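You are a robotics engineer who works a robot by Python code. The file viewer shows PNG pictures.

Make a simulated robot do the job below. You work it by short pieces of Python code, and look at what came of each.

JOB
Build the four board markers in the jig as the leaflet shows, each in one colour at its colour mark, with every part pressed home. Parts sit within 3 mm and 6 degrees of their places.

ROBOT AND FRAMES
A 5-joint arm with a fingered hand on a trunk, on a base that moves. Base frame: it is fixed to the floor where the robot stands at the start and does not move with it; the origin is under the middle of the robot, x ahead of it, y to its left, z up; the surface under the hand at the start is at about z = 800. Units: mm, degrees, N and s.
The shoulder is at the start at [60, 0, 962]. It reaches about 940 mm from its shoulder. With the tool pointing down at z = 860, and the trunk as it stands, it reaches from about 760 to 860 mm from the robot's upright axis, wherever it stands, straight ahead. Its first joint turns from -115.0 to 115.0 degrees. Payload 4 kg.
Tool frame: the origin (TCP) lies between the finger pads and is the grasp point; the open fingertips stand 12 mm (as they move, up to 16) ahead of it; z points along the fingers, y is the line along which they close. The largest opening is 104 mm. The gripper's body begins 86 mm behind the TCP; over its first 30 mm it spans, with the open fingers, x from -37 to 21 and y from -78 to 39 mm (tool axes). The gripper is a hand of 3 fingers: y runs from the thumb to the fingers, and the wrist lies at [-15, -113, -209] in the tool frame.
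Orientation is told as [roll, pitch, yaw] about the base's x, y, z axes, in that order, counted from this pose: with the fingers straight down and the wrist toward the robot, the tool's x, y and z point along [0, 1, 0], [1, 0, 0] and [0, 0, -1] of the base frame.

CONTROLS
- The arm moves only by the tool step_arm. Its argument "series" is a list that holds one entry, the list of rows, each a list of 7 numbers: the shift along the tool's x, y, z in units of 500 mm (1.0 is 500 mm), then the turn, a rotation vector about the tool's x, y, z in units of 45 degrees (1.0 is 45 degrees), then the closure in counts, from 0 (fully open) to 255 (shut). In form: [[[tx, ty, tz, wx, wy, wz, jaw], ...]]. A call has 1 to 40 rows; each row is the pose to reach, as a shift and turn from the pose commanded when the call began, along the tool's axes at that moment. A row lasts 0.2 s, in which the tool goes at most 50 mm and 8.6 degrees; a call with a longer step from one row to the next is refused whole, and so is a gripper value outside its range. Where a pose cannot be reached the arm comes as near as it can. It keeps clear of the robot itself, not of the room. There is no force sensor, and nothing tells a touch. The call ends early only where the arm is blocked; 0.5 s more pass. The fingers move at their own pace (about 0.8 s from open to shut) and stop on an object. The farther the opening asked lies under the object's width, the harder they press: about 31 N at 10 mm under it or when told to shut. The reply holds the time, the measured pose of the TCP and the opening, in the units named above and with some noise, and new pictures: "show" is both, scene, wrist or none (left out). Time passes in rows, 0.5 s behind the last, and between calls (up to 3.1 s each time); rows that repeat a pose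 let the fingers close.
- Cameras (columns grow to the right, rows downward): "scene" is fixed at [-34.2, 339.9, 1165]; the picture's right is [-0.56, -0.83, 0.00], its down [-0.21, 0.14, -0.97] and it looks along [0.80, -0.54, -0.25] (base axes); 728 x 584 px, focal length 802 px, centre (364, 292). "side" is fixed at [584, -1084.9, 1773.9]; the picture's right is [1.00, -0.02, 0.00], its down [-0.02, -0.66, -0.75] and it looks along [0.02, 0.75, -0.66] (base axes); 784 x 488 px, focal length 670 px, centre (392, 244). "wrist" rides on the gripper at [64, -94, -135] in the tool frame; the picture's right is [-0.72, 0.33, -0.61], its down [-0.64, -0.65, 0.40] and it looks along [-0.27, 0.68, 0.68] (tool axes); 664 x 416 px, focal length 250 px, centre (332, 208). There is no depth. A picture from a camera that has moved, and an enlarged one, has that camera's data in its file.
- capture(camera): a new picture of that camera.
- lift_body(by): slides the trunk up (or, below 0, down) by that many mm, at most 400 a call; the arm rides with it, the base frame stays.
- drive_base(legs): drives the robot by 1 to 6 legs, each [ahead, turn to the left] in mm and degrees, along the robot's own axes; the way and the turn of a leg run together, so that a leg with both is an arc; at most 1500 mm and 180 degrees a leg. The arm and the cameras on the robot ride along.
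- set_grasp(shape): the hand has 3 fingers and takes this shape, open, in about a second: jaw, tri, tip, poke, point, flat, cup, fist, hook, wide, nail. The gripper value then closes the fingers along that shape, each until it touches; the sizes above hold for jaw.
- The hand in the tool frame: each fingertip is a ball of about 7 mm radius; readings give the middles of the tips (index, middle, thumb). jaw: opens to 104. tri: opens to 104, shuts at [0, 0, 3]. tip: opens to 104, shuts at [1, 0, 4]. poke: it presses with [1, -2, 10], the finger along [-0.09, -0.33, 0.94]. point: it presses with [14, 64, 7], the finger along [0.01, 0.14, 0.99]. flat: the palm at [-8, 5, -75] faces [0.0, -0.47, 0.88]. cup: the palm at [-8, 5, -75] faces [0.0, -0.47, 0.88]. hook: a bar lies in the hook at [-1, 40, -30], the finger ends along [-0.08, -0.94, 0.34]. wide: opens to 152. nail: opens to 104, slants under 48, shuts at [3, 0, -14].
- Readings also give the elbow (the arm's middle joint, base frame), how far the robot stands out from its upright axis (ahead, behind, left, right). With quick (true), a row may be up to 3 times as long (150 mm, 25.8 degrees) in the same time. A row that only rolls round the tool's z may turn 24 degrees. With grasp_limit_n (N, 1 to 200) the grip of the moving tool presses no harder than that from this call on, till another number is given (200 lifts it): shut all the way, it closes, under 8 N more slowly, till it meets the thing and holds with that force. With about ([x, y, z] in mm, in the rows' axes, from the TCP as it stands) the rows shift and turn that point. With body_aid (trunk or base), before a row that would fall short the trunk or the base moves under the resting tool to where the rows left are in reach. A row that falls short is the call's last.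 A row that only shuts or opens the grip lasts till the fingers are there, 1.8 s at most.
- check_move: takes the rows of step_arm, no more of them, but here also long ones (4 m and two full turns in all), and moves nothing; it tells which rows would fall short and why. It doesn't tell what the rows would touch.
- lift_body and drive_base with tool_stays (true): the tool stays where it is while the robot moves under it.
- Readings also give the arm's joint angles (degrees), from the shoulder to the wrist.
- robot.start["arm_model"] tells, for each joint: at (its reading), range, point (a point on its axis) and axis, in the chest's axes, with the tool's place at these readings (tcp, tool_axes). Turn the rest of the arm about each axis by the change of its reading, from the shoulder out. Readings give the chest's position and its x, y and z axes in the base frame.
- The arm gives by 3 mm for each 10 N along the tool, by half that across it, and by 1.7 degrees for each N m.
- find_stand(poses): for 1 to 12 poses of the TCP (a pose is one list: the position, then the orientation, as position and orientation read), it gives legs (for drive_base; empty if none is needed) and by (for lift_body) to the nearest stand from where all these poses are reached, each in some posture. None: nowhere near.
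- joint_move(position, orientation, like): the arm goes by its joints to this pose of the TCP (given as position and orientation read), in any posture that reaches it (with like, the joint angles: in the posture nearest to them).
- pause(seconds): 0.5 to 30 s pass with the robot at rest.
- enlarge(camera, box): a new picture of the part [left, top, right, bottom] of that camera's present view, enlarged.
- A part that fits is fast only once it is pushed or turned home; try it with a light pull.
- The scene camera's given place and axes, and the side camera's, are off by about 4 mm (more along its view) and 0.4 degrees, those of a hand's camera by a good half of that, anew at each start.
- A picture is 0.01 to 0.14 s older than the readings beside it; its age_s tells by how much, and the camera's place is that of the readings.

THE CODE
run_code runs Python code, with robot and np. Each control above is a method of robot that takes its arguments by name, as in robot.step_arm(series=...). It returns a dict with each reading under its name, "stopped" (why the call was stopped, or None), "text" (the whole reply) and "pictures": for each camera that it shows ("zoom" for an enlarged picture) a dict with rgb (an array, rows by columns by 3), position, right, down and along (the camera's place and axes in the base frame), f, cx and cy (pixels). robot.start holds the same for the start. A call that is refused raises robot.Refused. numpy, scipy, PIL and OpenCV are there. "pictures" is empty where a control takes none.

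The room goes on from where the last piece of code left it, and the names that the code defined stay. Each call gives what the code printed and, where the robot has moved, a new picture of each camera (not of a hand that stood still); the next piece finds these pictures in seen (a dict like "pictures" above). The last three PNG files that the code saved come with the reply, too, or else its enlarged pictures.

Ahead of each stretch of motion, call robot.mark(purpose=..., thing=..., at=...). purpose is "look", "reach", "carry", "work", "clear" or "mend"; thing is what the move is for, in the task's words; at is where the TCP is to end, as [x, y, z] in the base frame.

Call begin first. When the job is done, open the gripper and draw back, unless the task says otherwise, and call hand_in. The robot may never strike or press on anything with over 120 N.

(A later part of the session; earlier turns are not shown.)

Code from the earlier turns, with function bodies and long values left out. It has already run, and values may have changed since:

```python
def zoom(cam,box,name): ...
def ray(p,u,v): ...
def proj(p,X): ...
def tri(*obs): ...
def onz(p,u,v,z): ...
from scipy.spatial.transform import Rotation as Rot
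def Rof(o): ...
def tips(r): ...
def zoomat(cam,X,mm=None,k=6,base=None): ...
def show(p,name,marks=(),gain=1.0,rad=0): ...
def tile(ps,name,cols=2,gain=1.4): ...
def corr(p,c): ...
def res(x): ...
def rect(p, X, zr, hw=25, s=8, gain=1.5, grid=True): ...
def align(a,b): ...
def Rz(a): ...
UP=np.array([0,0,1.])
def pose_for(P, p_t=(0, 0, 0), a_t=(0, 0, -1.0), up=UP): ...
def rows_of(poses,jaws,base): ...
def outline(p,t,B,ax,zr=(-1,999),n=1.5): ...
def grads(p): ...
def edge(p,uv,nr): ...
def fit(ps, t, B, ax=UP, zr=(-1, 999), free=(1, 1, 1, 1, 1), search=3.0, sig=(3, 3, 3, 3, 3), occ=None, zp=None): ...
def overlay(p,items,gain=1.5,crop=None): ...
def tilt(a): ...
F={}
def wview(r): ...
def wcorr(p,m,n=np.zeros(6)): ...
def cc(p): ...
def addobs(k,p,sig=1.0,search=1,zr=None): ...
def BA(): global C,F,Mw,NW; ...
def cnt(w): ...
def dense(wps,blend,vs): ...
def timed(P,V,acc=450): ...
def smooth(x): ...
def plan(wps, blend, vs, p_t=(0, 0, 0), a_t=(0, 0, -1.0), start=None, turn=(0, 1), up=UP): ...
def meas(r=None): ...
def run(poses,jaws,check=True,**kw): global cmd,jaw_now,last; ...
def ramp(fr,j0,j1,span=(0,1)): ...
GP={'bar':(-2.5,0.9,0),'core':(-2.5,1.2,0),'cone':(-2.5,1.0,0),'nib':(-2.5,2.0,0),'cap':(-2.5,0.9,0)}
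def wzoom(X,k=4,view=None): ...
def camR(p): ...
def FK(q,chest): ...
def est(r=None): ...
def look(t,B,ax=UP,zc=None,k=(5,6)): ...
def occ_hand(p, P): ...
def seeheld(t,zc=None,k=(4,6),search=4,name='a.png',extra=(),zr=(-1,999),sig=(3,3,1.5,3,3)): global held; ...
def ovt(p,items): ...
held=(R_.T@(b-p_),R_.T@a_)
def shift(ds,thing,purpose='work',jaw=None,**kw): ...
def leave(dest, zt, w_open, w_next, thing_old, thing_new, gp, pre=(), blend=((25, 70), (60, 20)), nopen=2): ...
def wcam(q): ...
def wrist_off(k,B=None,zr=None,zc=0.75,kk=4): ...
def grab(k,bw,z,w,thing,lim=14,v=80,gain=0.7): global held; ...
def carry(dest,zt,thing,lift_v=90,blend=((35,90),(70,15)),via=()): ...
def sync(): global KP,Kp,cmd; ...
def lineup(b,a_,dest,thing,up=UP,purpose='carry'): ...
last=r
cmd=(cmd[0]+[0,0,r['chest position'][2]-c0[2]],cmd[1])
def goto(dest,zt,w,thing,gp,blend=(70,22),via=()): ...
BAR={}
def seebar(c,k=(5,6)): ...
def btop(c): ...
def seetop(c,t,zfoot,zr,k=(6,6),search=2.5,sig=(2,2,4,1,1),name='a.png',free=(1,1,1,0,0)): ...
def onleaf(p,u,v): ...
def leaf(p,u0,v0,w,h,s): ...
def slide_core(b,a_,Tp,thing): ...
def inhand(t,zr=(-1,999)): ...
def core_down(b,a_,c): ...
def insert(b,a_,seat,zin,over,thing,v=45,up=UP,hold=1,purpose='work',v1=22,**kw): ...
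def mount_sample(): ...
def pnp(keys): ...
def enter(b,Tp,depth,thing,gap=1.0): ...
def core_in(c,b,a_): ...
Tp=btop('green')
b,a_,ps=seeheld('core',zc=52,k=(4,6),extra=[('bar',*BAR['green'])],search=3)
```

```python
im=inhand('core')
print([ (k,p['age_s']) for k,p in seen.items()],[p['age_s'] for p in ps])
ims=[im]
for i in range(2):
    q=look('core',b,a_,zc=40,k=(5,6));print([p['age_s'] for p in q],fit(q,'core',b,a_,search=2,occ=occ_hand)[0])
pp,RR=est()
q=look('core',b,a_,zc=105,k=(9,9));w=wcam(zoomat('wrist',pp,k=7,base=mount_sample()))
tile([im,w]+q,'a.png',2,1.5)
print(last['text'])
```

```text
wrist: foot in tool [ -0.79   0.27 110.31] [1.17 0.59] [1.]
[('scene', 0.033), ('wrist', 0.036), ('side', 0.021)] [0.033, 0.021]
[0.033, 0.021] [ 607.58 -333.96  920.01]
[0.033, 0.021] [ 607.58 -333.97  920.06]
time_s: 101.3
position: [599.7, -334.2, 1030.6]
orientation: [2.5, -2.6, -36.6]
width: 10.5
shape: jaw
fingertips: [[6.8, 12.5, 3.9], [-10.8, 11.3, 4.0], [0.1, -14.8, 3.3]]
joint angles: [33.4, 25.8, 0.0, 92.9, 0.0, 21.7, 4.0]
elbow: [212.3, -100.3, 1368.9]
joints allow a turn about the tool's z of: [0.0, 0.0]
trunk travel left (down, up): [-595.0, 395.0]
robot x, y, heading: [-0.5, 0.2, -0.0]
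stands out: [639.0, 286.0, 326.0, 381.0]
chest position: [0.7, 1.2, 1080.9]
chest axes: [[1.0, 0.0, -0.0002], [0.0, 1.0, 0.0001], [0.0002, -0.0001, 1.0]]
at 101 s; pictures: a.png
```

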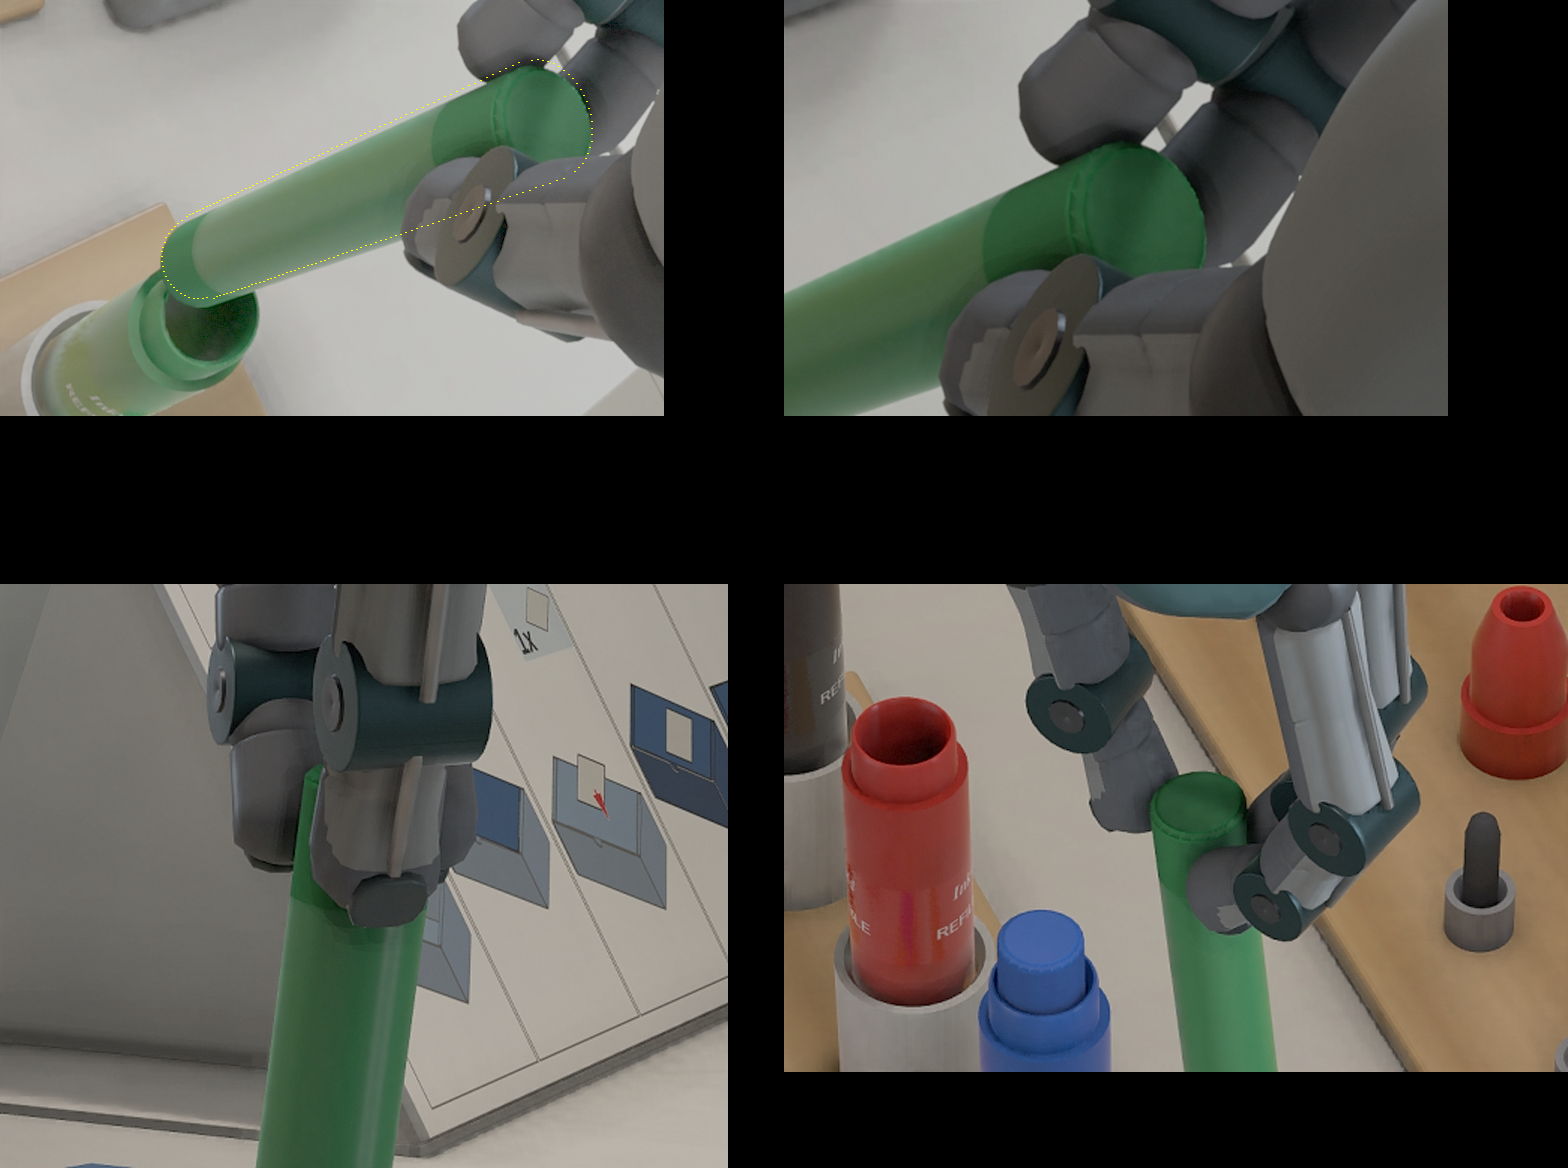

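```python
jaw_now=cnt(6.5)
def lineup(b,a_,dest,thing,up=UP,purpose='carry',nmin=2,**kw):
    pc,Rc=cmd;p_t=Rc.T@(b-pc);a_t=Rc.T@a_;a0=Rc.T@up;dest=np.array(dest,float)
    n=int(max(nmin,np.ceil(np.linalg.norm(dest-b)/3),np.ceil(np.degrees(np.arccos(min(1,a_@up)))/1.2)))
    dR=Rot.from_matrix(Rc@pose_for(b,p_t,a0,up)[1].T).as_rotvec();poses=[]
    for s in smooth(np.linspace(0,1,n+1)[1:]):
        X=b+s*(dest-b);R=Rot.from_rotvec(dR*(1-s)).as_matrix()@pose_for(X,p_t,a0+(a_t-a0)*s,up)[1];poses.append((X-R@p_t,R))
    robot.mark(purpose=purpose,thing=thing,at=[float(x) for x in poses[-1][0]])
    return run(poses,jaw_now,**kw)
lineup(b,a_,Tp+[0,0,2.0],'green ink core',purpose='mend',grasp_limit_n=14)
b,a_,ps=seeheld('core',zc=52,k=(4,6),extra=[('bar',*BAR['green'])],search=4);print('off',b-Tp)
```

```text
t=102.6 rows=5 pos=[ 598.8 -335.5 1028.8] err=[ 0.01 -1.91  0.15] rot=[-0.06 -0.02 -0.09] w=10.4 tips=[[5.6, 10.5, 4.3], [-10.8, 10.7, 3.7], [-0.2, -13.1, 3.0]] chest=[0.6, 1.3, 1080.9] stopped=None
held foot [ 593.37 -338.38  919.85] tilt [2.19 0.44] q [0.88 0.99] moved in hand [-4.21 -1.37  1.01] [2.25 0.58]
in tool [ -3.83  -1.33 109.44] [-0.44 -0.83] at grip [-3.01  0.21  3.01]
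off [-4.73 -1.53  2.28]
at 103 s; pictures: scene, wrist, side, a.png
```

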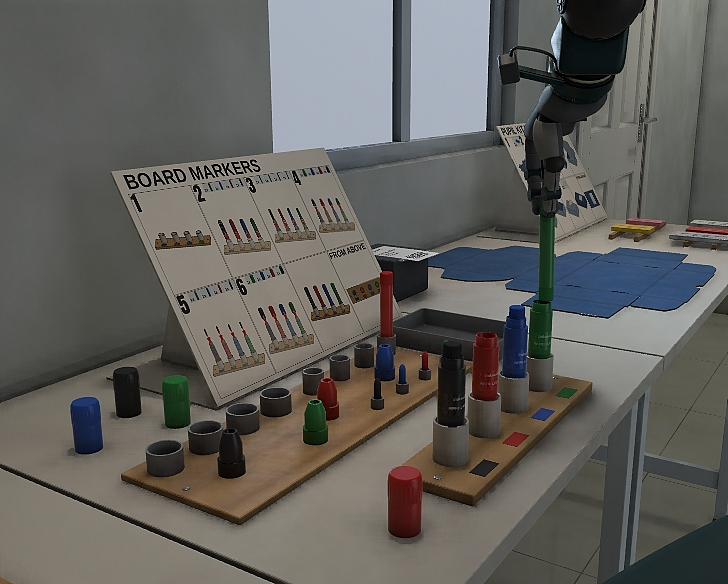

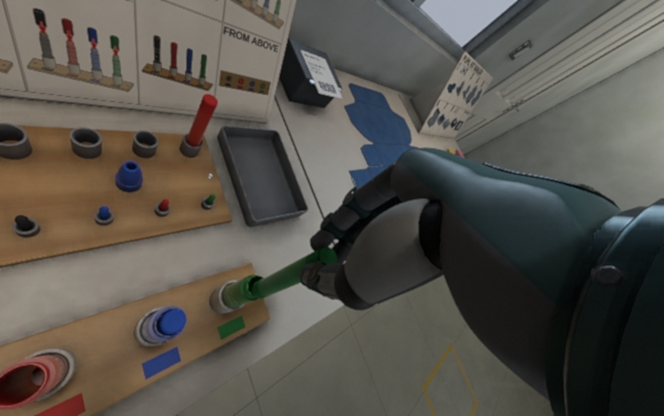

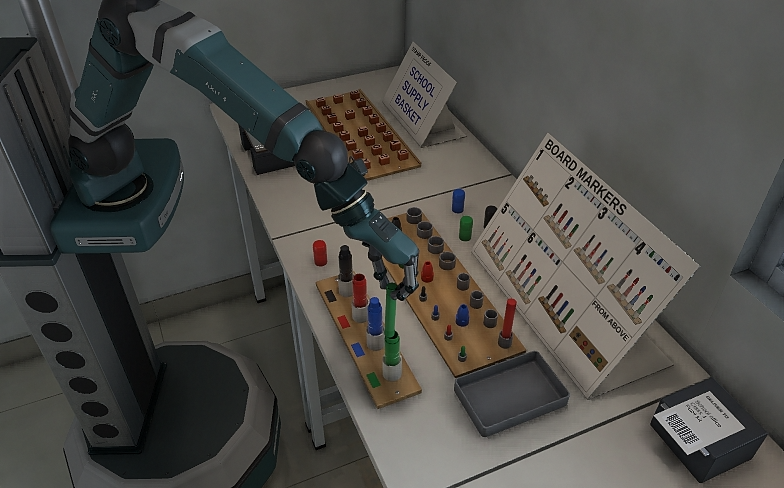

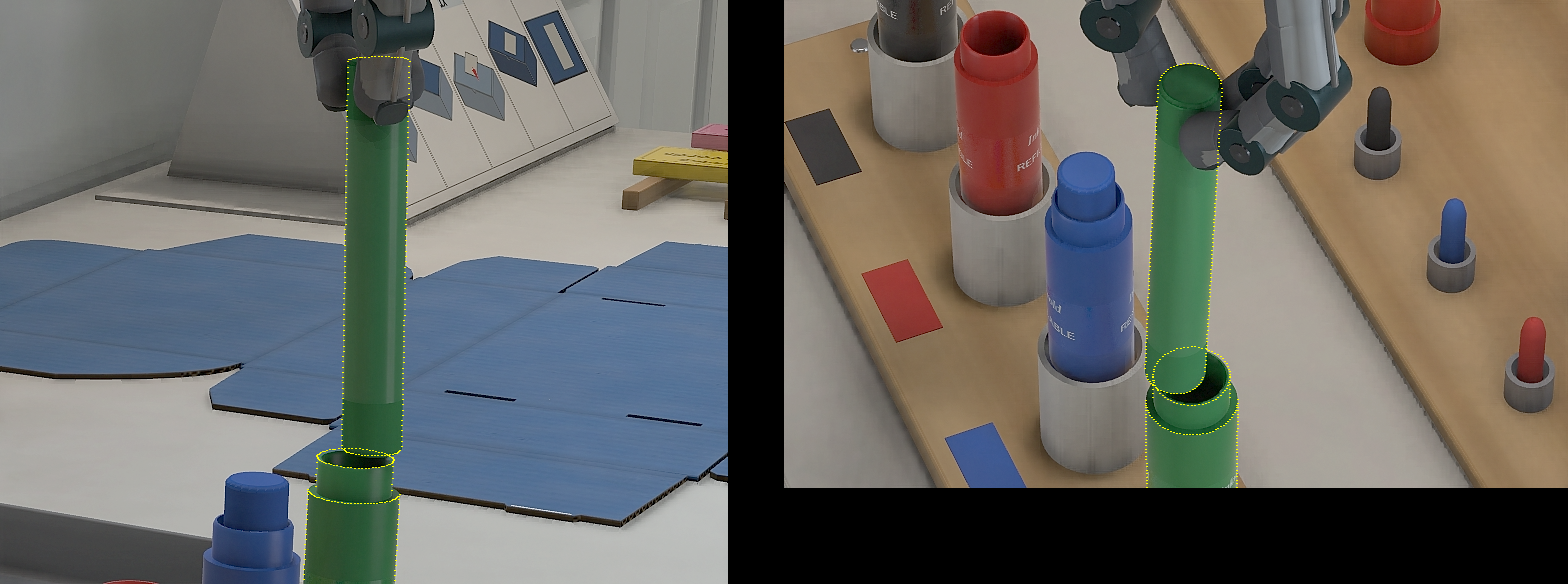

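```python
d=Tp+[0,0,1.8]-b
shift([d*0.3,d*0.75,d],'green ink core',purpose='mend')
b,a_,ps=seeheld('core',zc=52,k=(4,6),extra=[('bar',*BAR['green'])],search=4);print('off',b-Tp)
```

```text
t=103.5 rows=3 pos=[ 603.3 -334.4 1028. ] err=[-0.22 -2.34 -0.16] rot=[ 0.24 -0.09 -0.1 ] w=9.9 tips=[[5.6, 10.5, 4.3], [-11.1, 11.1, 4.0], [-0.2, -13.1, 3.0]] chest=[0.6, 1.3, 1080.9] stopped=None
held foot [ 597.56 -336.89  919.24] tilt [ 2.74 -0.02] q [0.82 0.99] moved in hand [-0.63  0.08 -0.08] [ 0.62 -0.26]
in tool [ -4.1   -1.91 109.53] [-0.54 -1.49] at grip [-3.08  0.85  3.04]
off [-0.54 -0.05  1.68]
at 104 s; pictures: scene, wrist, side, a.png
```

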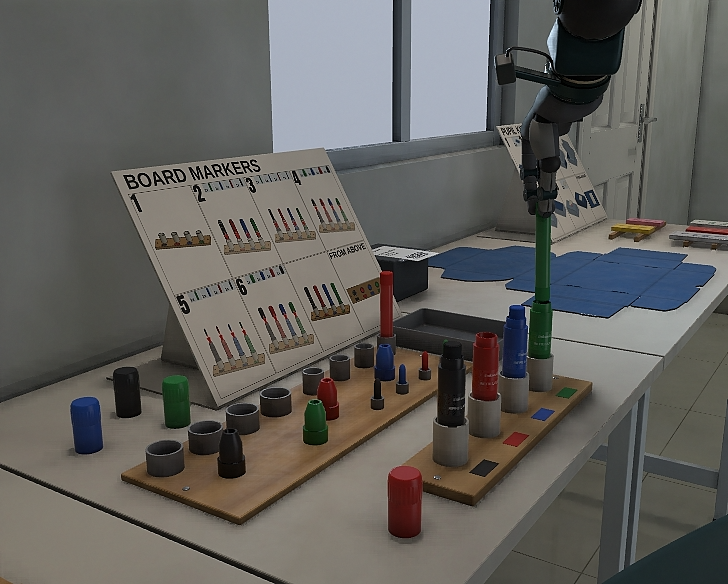

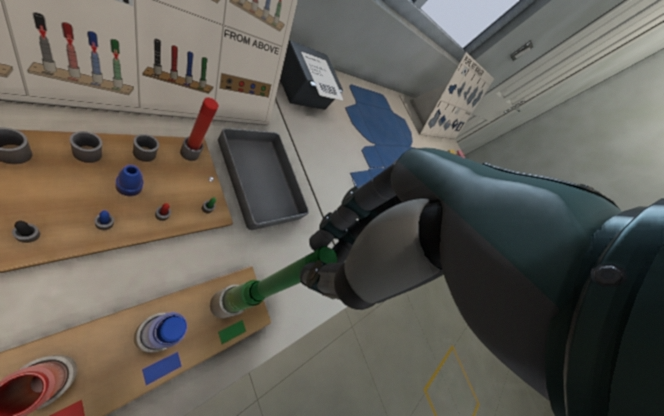

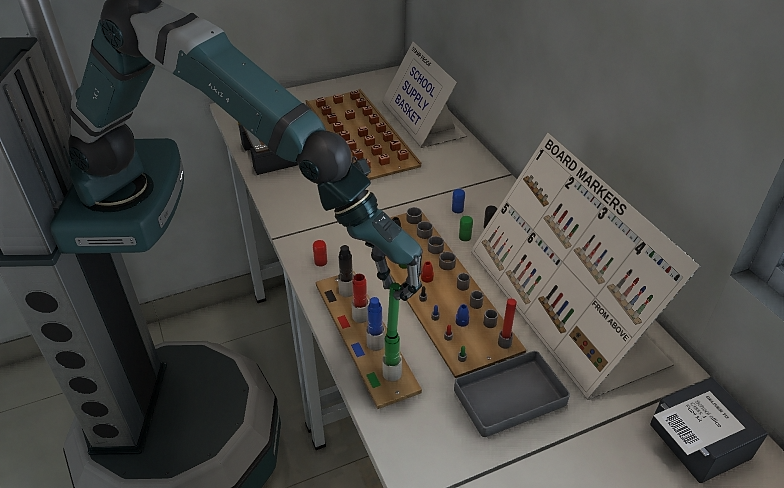

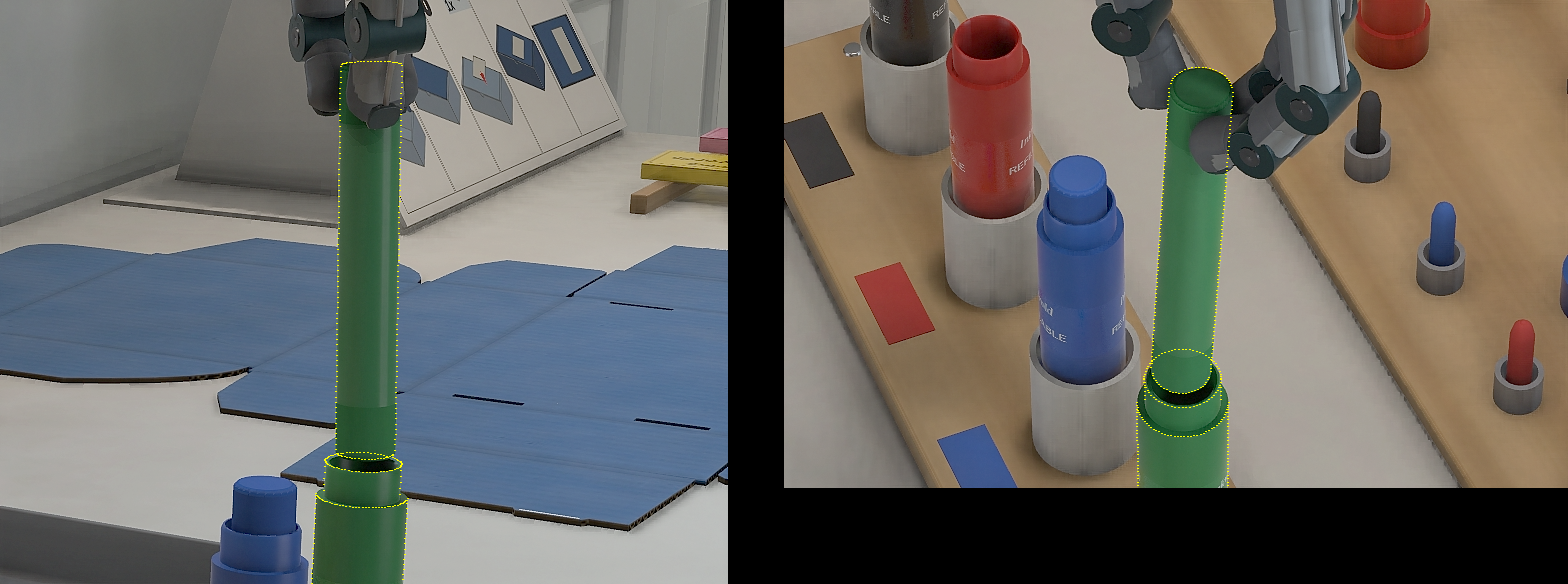

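```python
def core_in(c,b,a_,lead=(0,0)):
    Tp=btop(c);d=Tp-b;d[:2]=d[:2]*0.9+lead
    shift([[d[0],d[1],d[2]+0.2],[d[0],d[1],d[2]-6]],c+' ink core',purpose='carry')
    b,a_,ps=seeheld('core',zc=52,k=(4,6),zr=(10,999),extra=[('bar',*BAR[c])],search=2.5);print('off',b-Tp)
    assert b[2]<Tp[2]-3.2 and np.hypot(*(b-Tp)[:2])<2.4
    core_down(b,a_,c);b,a_,ps=seetop(c,'core',818,(104,999),name='b.png');assert b[2]<823
core_in('green',b,a_,lead=(0.3,0))
```

```text
t=104.2 rows=2 pos=[ 605.6 -334.2 1022.5] err=[ 1.29 -2.19  2.01] rot=[ 0.19 -0.18 -0.1 ] w=9.9 tips=[[5.6, 10.5, 4.3], [-11.1, 11.1, 4.0], [-0.7, -14.1, 3.0]] chest=[0.6, 1.3, 1080.9] stopped=None
held foot [ 597.77 -336.32  912.42] tilt [ 3.08 -0.01] q [0.9 1. ] moved in hand [-1.57  0.11 -0.61] [0.4  0.01]
in tool [ -4.82  -3.3  110.17] [-0.77 -1.82] at grip [-3.39  0.11  3.06]
off [-0.33  0.52 -5.15]
t=106.3 rows=8 pos=[ 599.6 -333.9  927. ] err=[ 0.61 -1.34  1.71] rot=[-0.06  0.01 -0.  ] w=9.8 tips=[[5.6, 10.5, 4.3], [-10.2, 10.2, 3.7], [-0.7, -14.1, 3.0]] chest=[0.4, 1.4, 1080.9] stopped=None
green core foot [ 597.67 -336.68  818.5 ] top [ 597.67 -336.68  932.3 ] [-0.  0.] [0. 1.]
at 106 s; pictures: scene, wrist, side, a.png, b.png
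```

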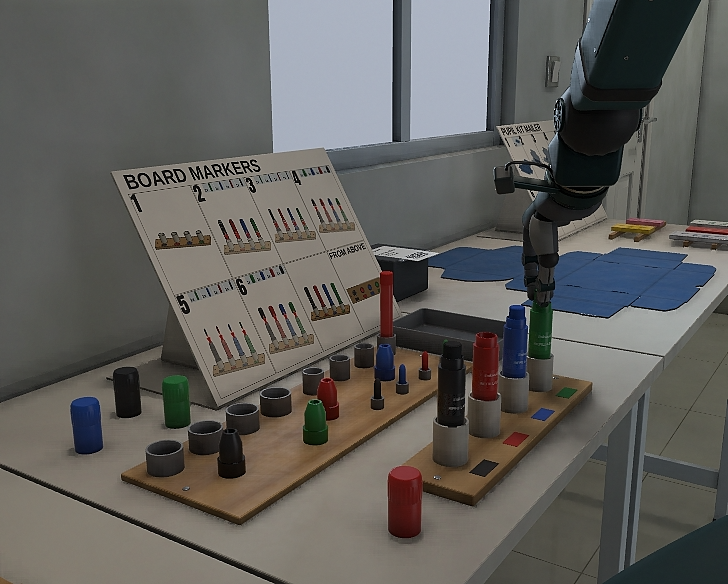

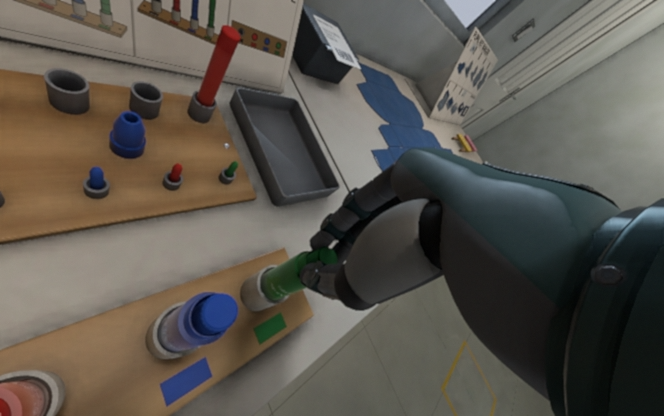

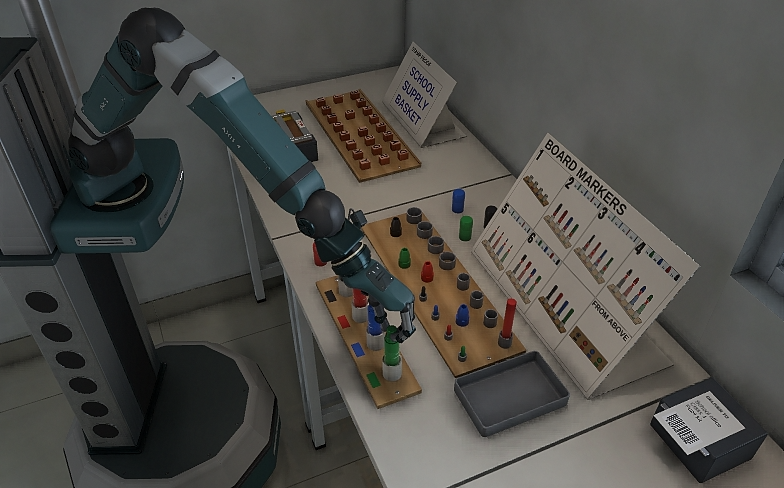

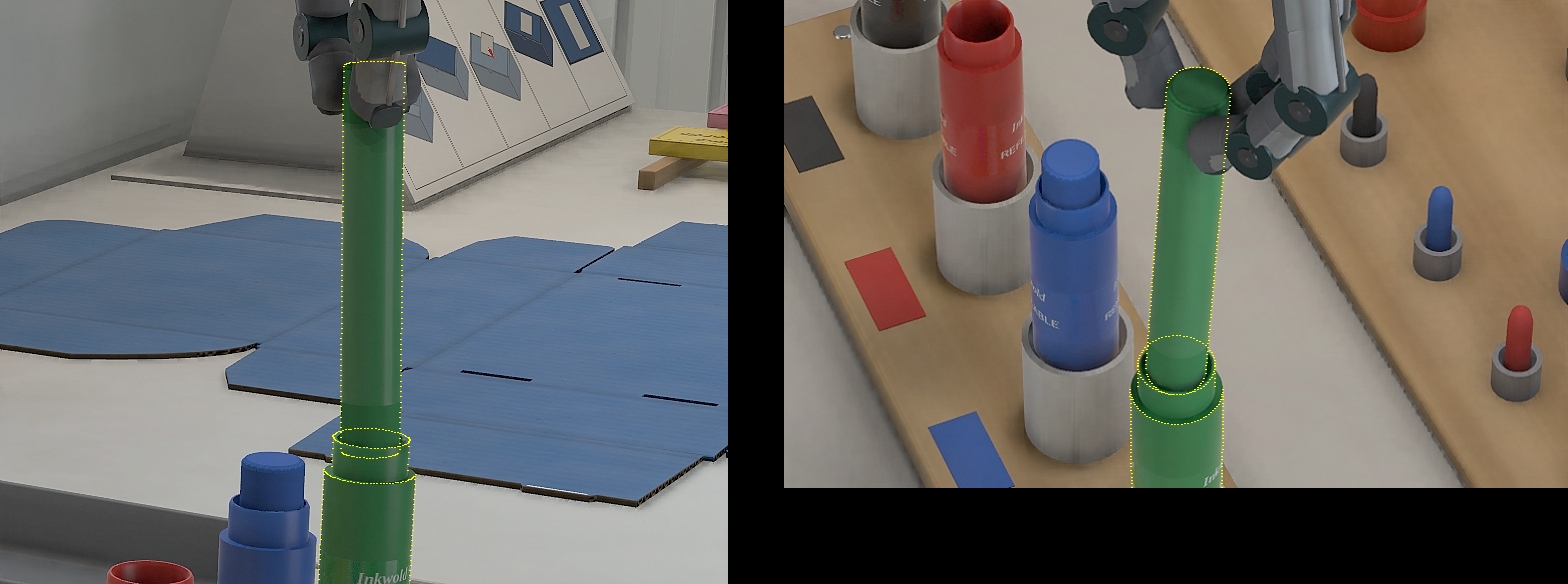

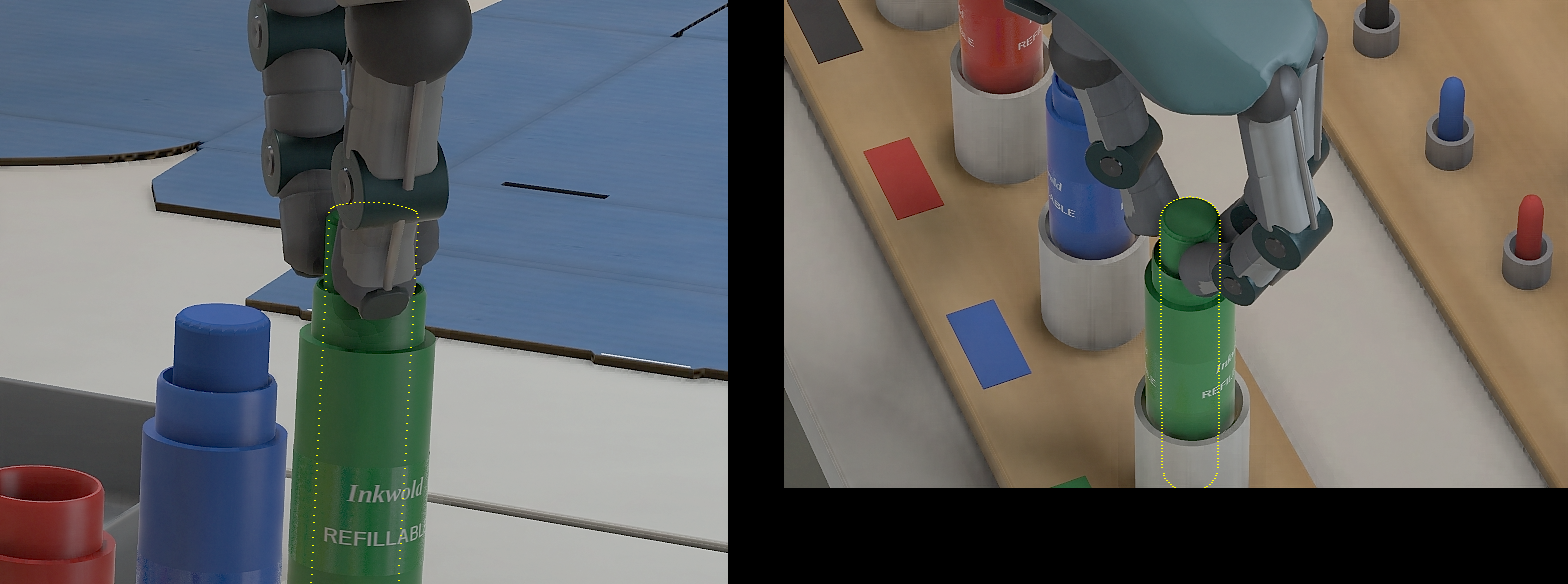

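```python
X=F['core_red'].copy();X[2]=936
leave(X,962,32,34,'green ink core','red ink core',GP['core'],blend=((14,60),(70,18)))
x=pnp(['core_red','cone_blue','nib_red','nib_green','nib_blue']);bw=F['core_red']-x[:3]
bw2,im=wrist_off('core_red')
b,a_,ps=seetop('green','core',815.5,(106,999),name='b.png')
ps=seebar('red')
```

```text
t=107.4 rows=1 pos=[ 598.6 -333.3  924.1] err=[-0.39 -0.74 -1.19] rot=[-0.    0.09 -0.  ] w=32.4 tips=[[5.8, 23.1, 4.2], [-11.3, 24.8, 4.1], [0.0, -24.2, 3.4]] chest=[0.5, 1.3, 1080.8] stopped=None
t=110.0 rows=10 pos=[ 811.7 -269.8  936.7] err=[ 1.64 -2.77  0.7 ] rot=[-0.07 -0.19 -0.21] w=34.0 tips=[[6.3, 23.9, 4.2], [-11.4, 23.6, 3.8], [-0.1, -25.0, 2.8]] chest=[0.6, 1.3, 1080.9] stopped=None
sync [ 1.19 -1.62  0.58 -0.1  -0.18 -0.12] -> [ 0.26 -0.41  0.21 -0.02 -0.03 -0.03]
pnp 4 true minus read [-0.38  0.24  0.59  0.16 -0.03 -0.  ] rms 0.83 true minus cmd [ 0.55 -0.98  0.96] given cam - true [-1.11  0.59 -1.5 ]
wrist sees core_red off [ 0.25 -0.09  0.  ] [1.] in tool [-0.19 -1.02 -0.  ] mount [  63.98  -94.99 -136.19] [  63.86  -96.62 -135.5 ]
green core foot [ 597.97 -337.11  815.62] top [ 597.97 -337.11  929.42] [-0.  0.] [0.86 0.94]
red barrel top [ 540.58 -197.74  917.45] foot off [-0.41  0.66 -1.1 ] [-0.01 -0.11] [0.73 0.65]
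at 110 s; pictures: scene, wrist, side, b.png
```

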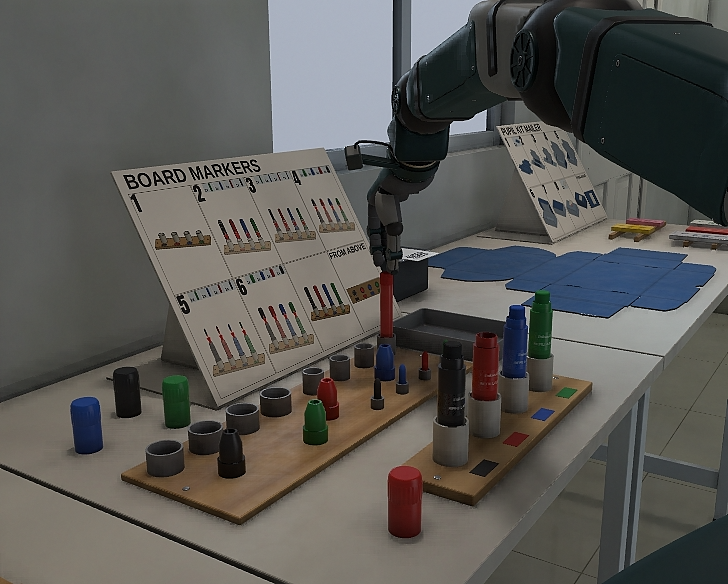

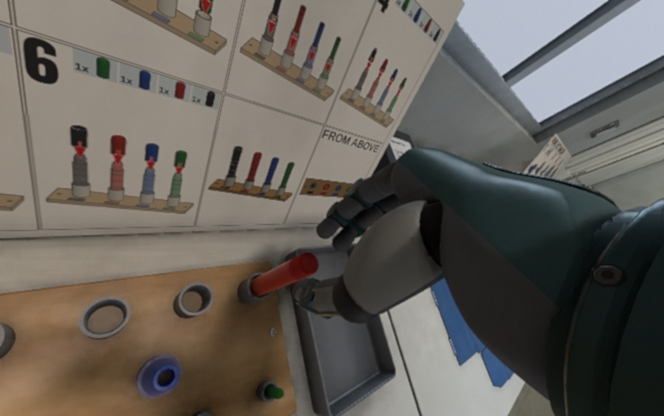

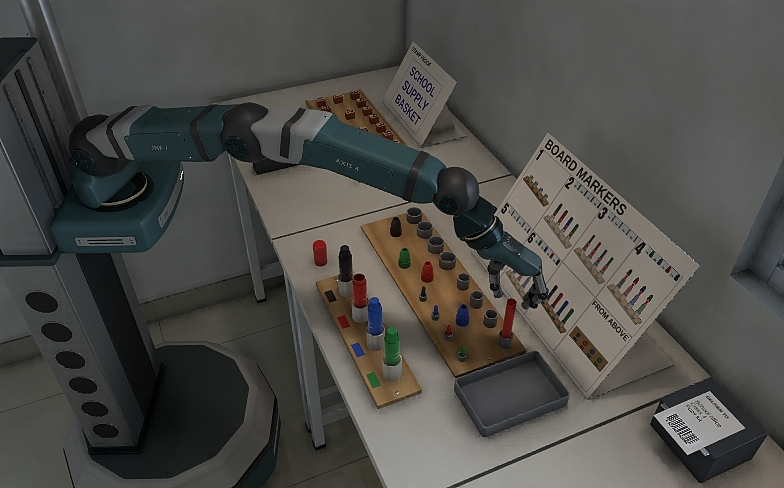

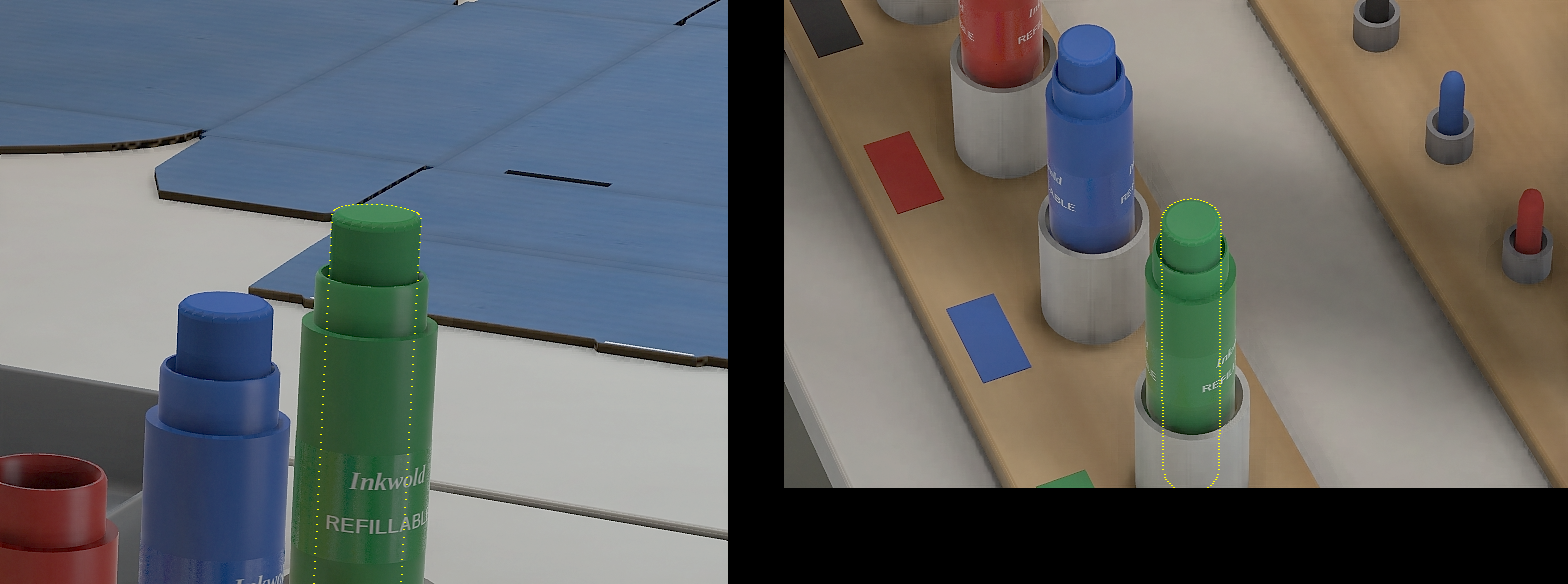

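```python
GP['core']=(-1.8,0.2,0)
grab('core_red',(bw+bw2)/2,917,7.5,'red ink core',lim=13,gain=0.6)
Tp=btop('red')
carry(Tp+[0,0,5],945,'red ink core',lift_v=120,blend=((100,100),(50,14)))
b,a_,ps=seeheld('core',zc=52,k=(4,6),extra=[('bar',*BAR['red'])]);print('off',b-Tp)
```

```text
correction [-0.26  1.44]
t=112.2 rows=4 pos=[ 809.6 -266.5  916.8] err=[-0.46 -0.5  -0.2 ] rot=[-0.07 -0.19 -0.28] w=12.8 tips=[[6.8, 10.9, 4.2], [-11.2, 10.7, 1.9], [-1.6, -13.3, 1.8]] chest=[0.6, 1.3, 1080.9] stopped=None
t=115.2 rows=13 pos=[ 541.2 -196.1 1034.2] err=[ 0.08 -0.09  2.68] rot=[ 0.09 -0.04 -0.26] w=12.6 tips=[[6.8, 10.9, 4.2], [-11.2, 10.7, 1.9], [0.1, -13.1, 1.5]] chest=[0.6, 1.3, 1080.9] stopped=None
sync [ 0.91  0.08  2.65  0.05 -0.08 -0.2 ] -> [ 0.22  0.05  0.66  0.02  0.02 -0.03]
held foot [ 536.4  -198.48  924.8 ] tilt [ 3.02 -0.41] q [0.96 0.94] moved in hand [-5.23 -0.92 -0.29] [ 3.1  -0.36]
in tool [ -4.77  -4.21 109.35] [-0.93 -2.98] at grip [-3.04  1.32  3.16]
off [-4.18 -0.74  7.35]
at 115 s; pictures: scene, wrist, side, a.png
```

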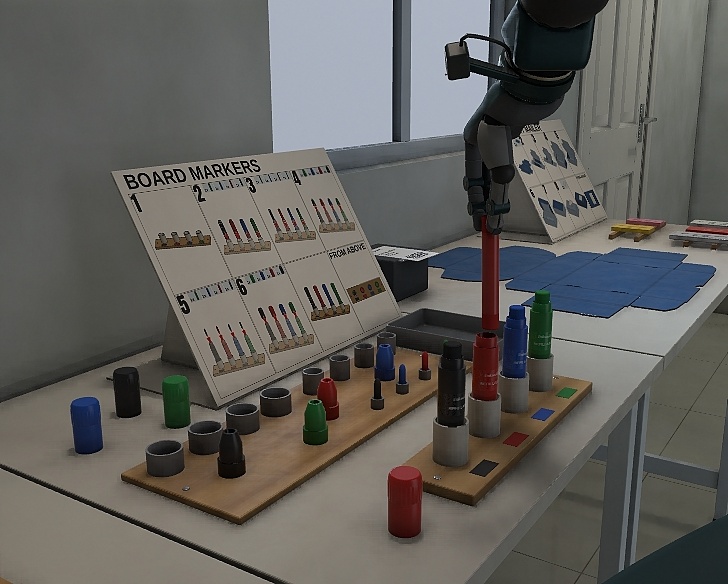

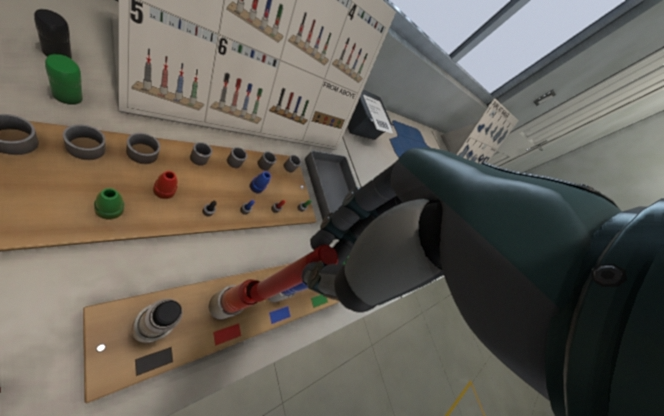

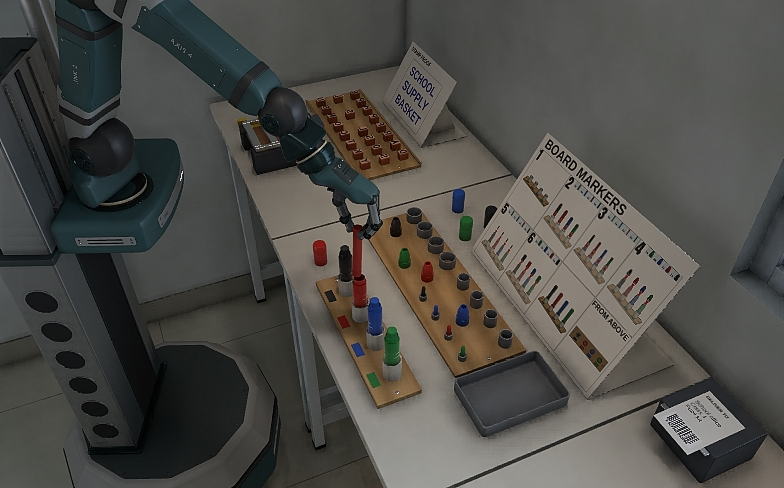

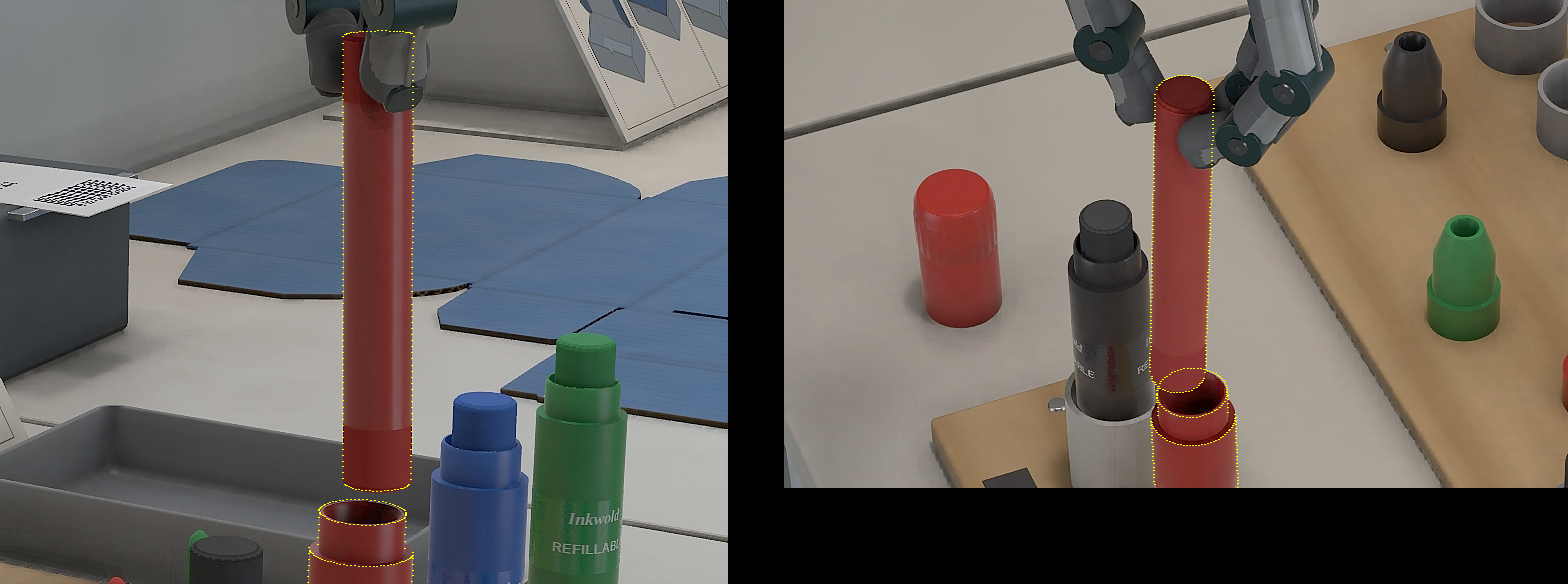

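```python
lineup(b,a_,Tp+[0,0,2.2],'red ink core')
b,a_,ps=seeheld('core',zc=52,k=(4,6),extra=[('bar',*BAR['red'])],search=3);print('off',b-Tp)
if np.hypot(*(b-Tp)[:2])<1.2: core_in('red',b,a_)
```

```text
t=116.1 rows=3 pos=[ 538.8 -194.4 1026.5] err=[-1.12  0.03 -0.62] rot=[-0.04  0.02 -0.02] w=12.6 tips=[[6.8, 10.9, 4.2], [-11.2, 10.7, 1.9], [0.1, -13.1, 1.5]] chest=[0.5, 1.4, 1080.9] stopped=None
held foot [ 538.66 -197.46  919.02] tilt [0.2  0.03] q [0.99 0.96] moved in hand [-0.3   0.    1.39] [ 0.07 -0.07]
in tool [ -4.88  -4.41 107.95] [-0.9  -3.06] at grip [-3.23  1.19  3.16]
off [-1.92  0.28  1.57]
at 116 s; pictures: scene, wrist, side, a.png
```

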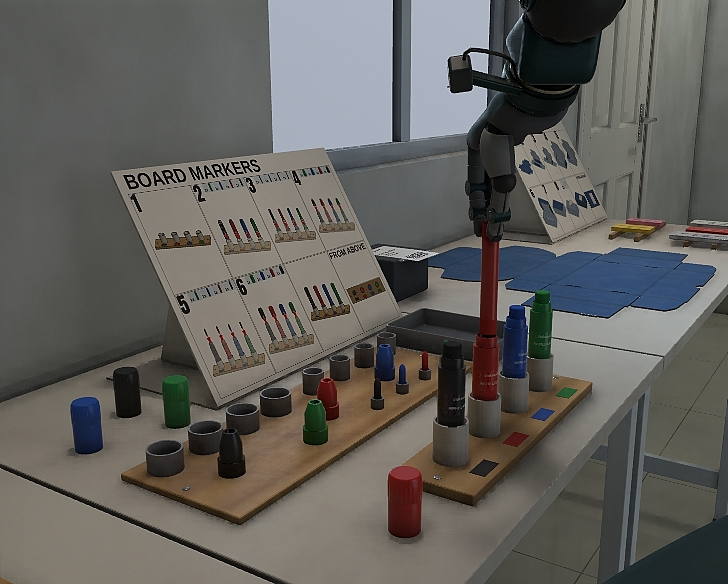

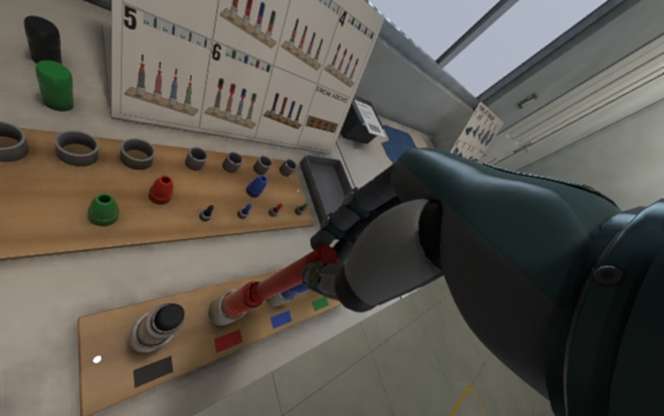

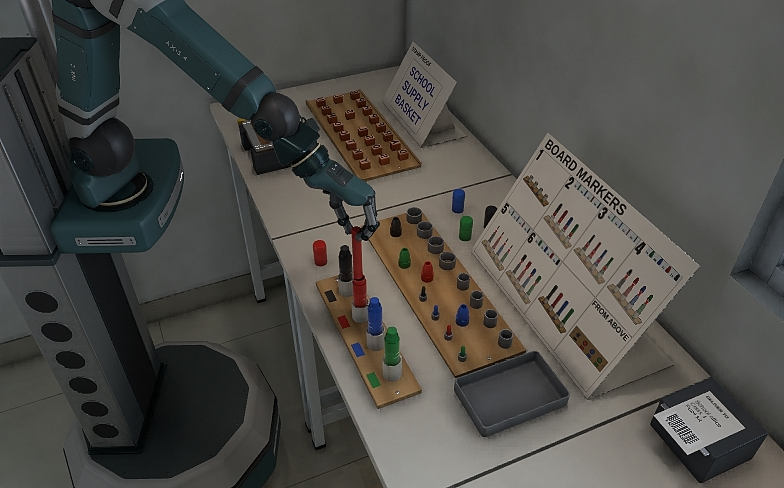

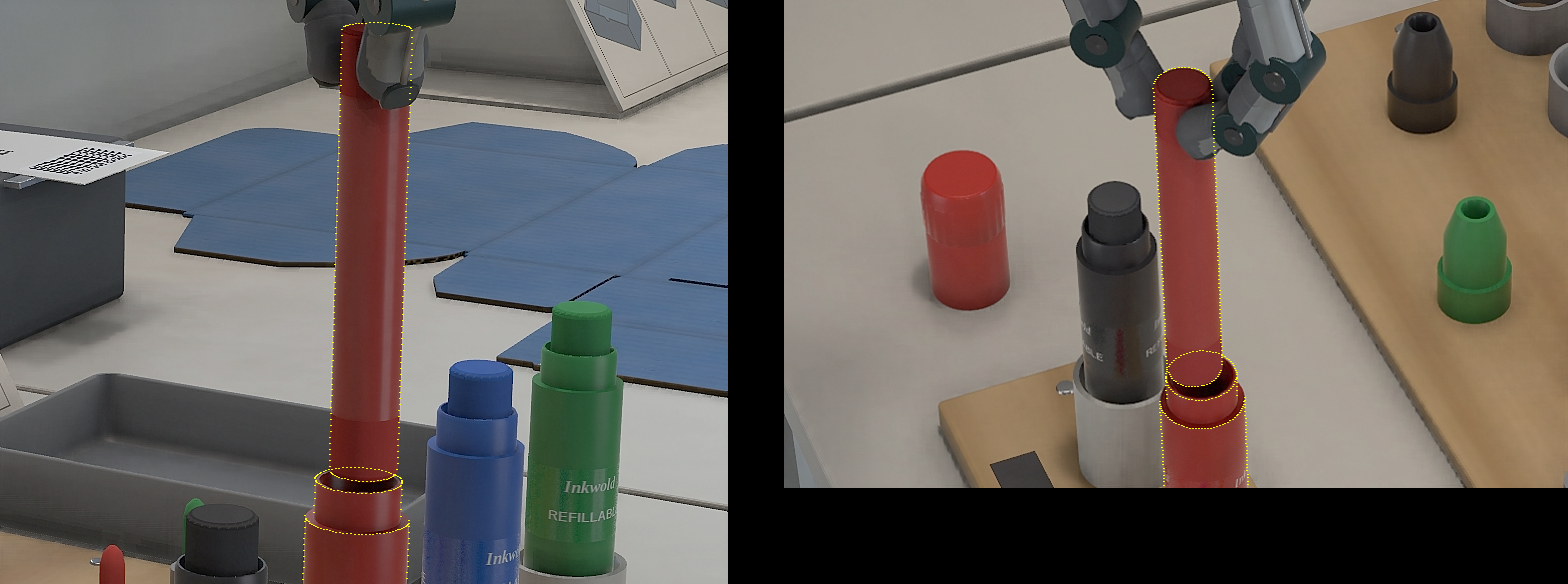

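```python
core_in('red',b,a_,lead=(-0.2,0))
```

```text
t=117.0 rows=2 pos=[ 540.4 -195.7 1020.4] err=[-1.04 -1.02  0.84] rot=[-0.04  0.02 -0.02] w=12.1 tips=[[6.8, 10.9, 4.2], [-11.4, 9.4, 2.4], [0.1, -13.1, 1.5]] chest=[0.4, 1.4, 1080.9] stopped=None
held foot [ 541.2  -197.97  912.11] tilt [-0.54  0.19] q [0.99 0.99] moved in hand [ 1.24  0.28 -0.13] [-0.77  0.21]
in tool [ -4.1   -3.41 108.14] [-0.77 -2.28] at grip [-2.7   0.77  3.09]
off [ 0.62 -0.24 -5.34]
t=118.8 rows=8 pos=[ 542.8 -195.9  926.4] err=[ 0.98 -1.09 -0.11] rot=[-0.07 -0.15 -0.22] w=12.2 tips=[[6.8, 10.9, 4.2], [-11.4, 9.4, 2.4], [0.1, -13.1, 1.5]] chest=[0.4, 1.4, 1080.9] stopped=None
red core foot [ 541.52 -198.22  817.62] top [ 541.52 -198.22  931.42] [ 0. -0.] [1. 1.]
at 119 s; pictures: scene, wrist, side, a.png, b.png
```

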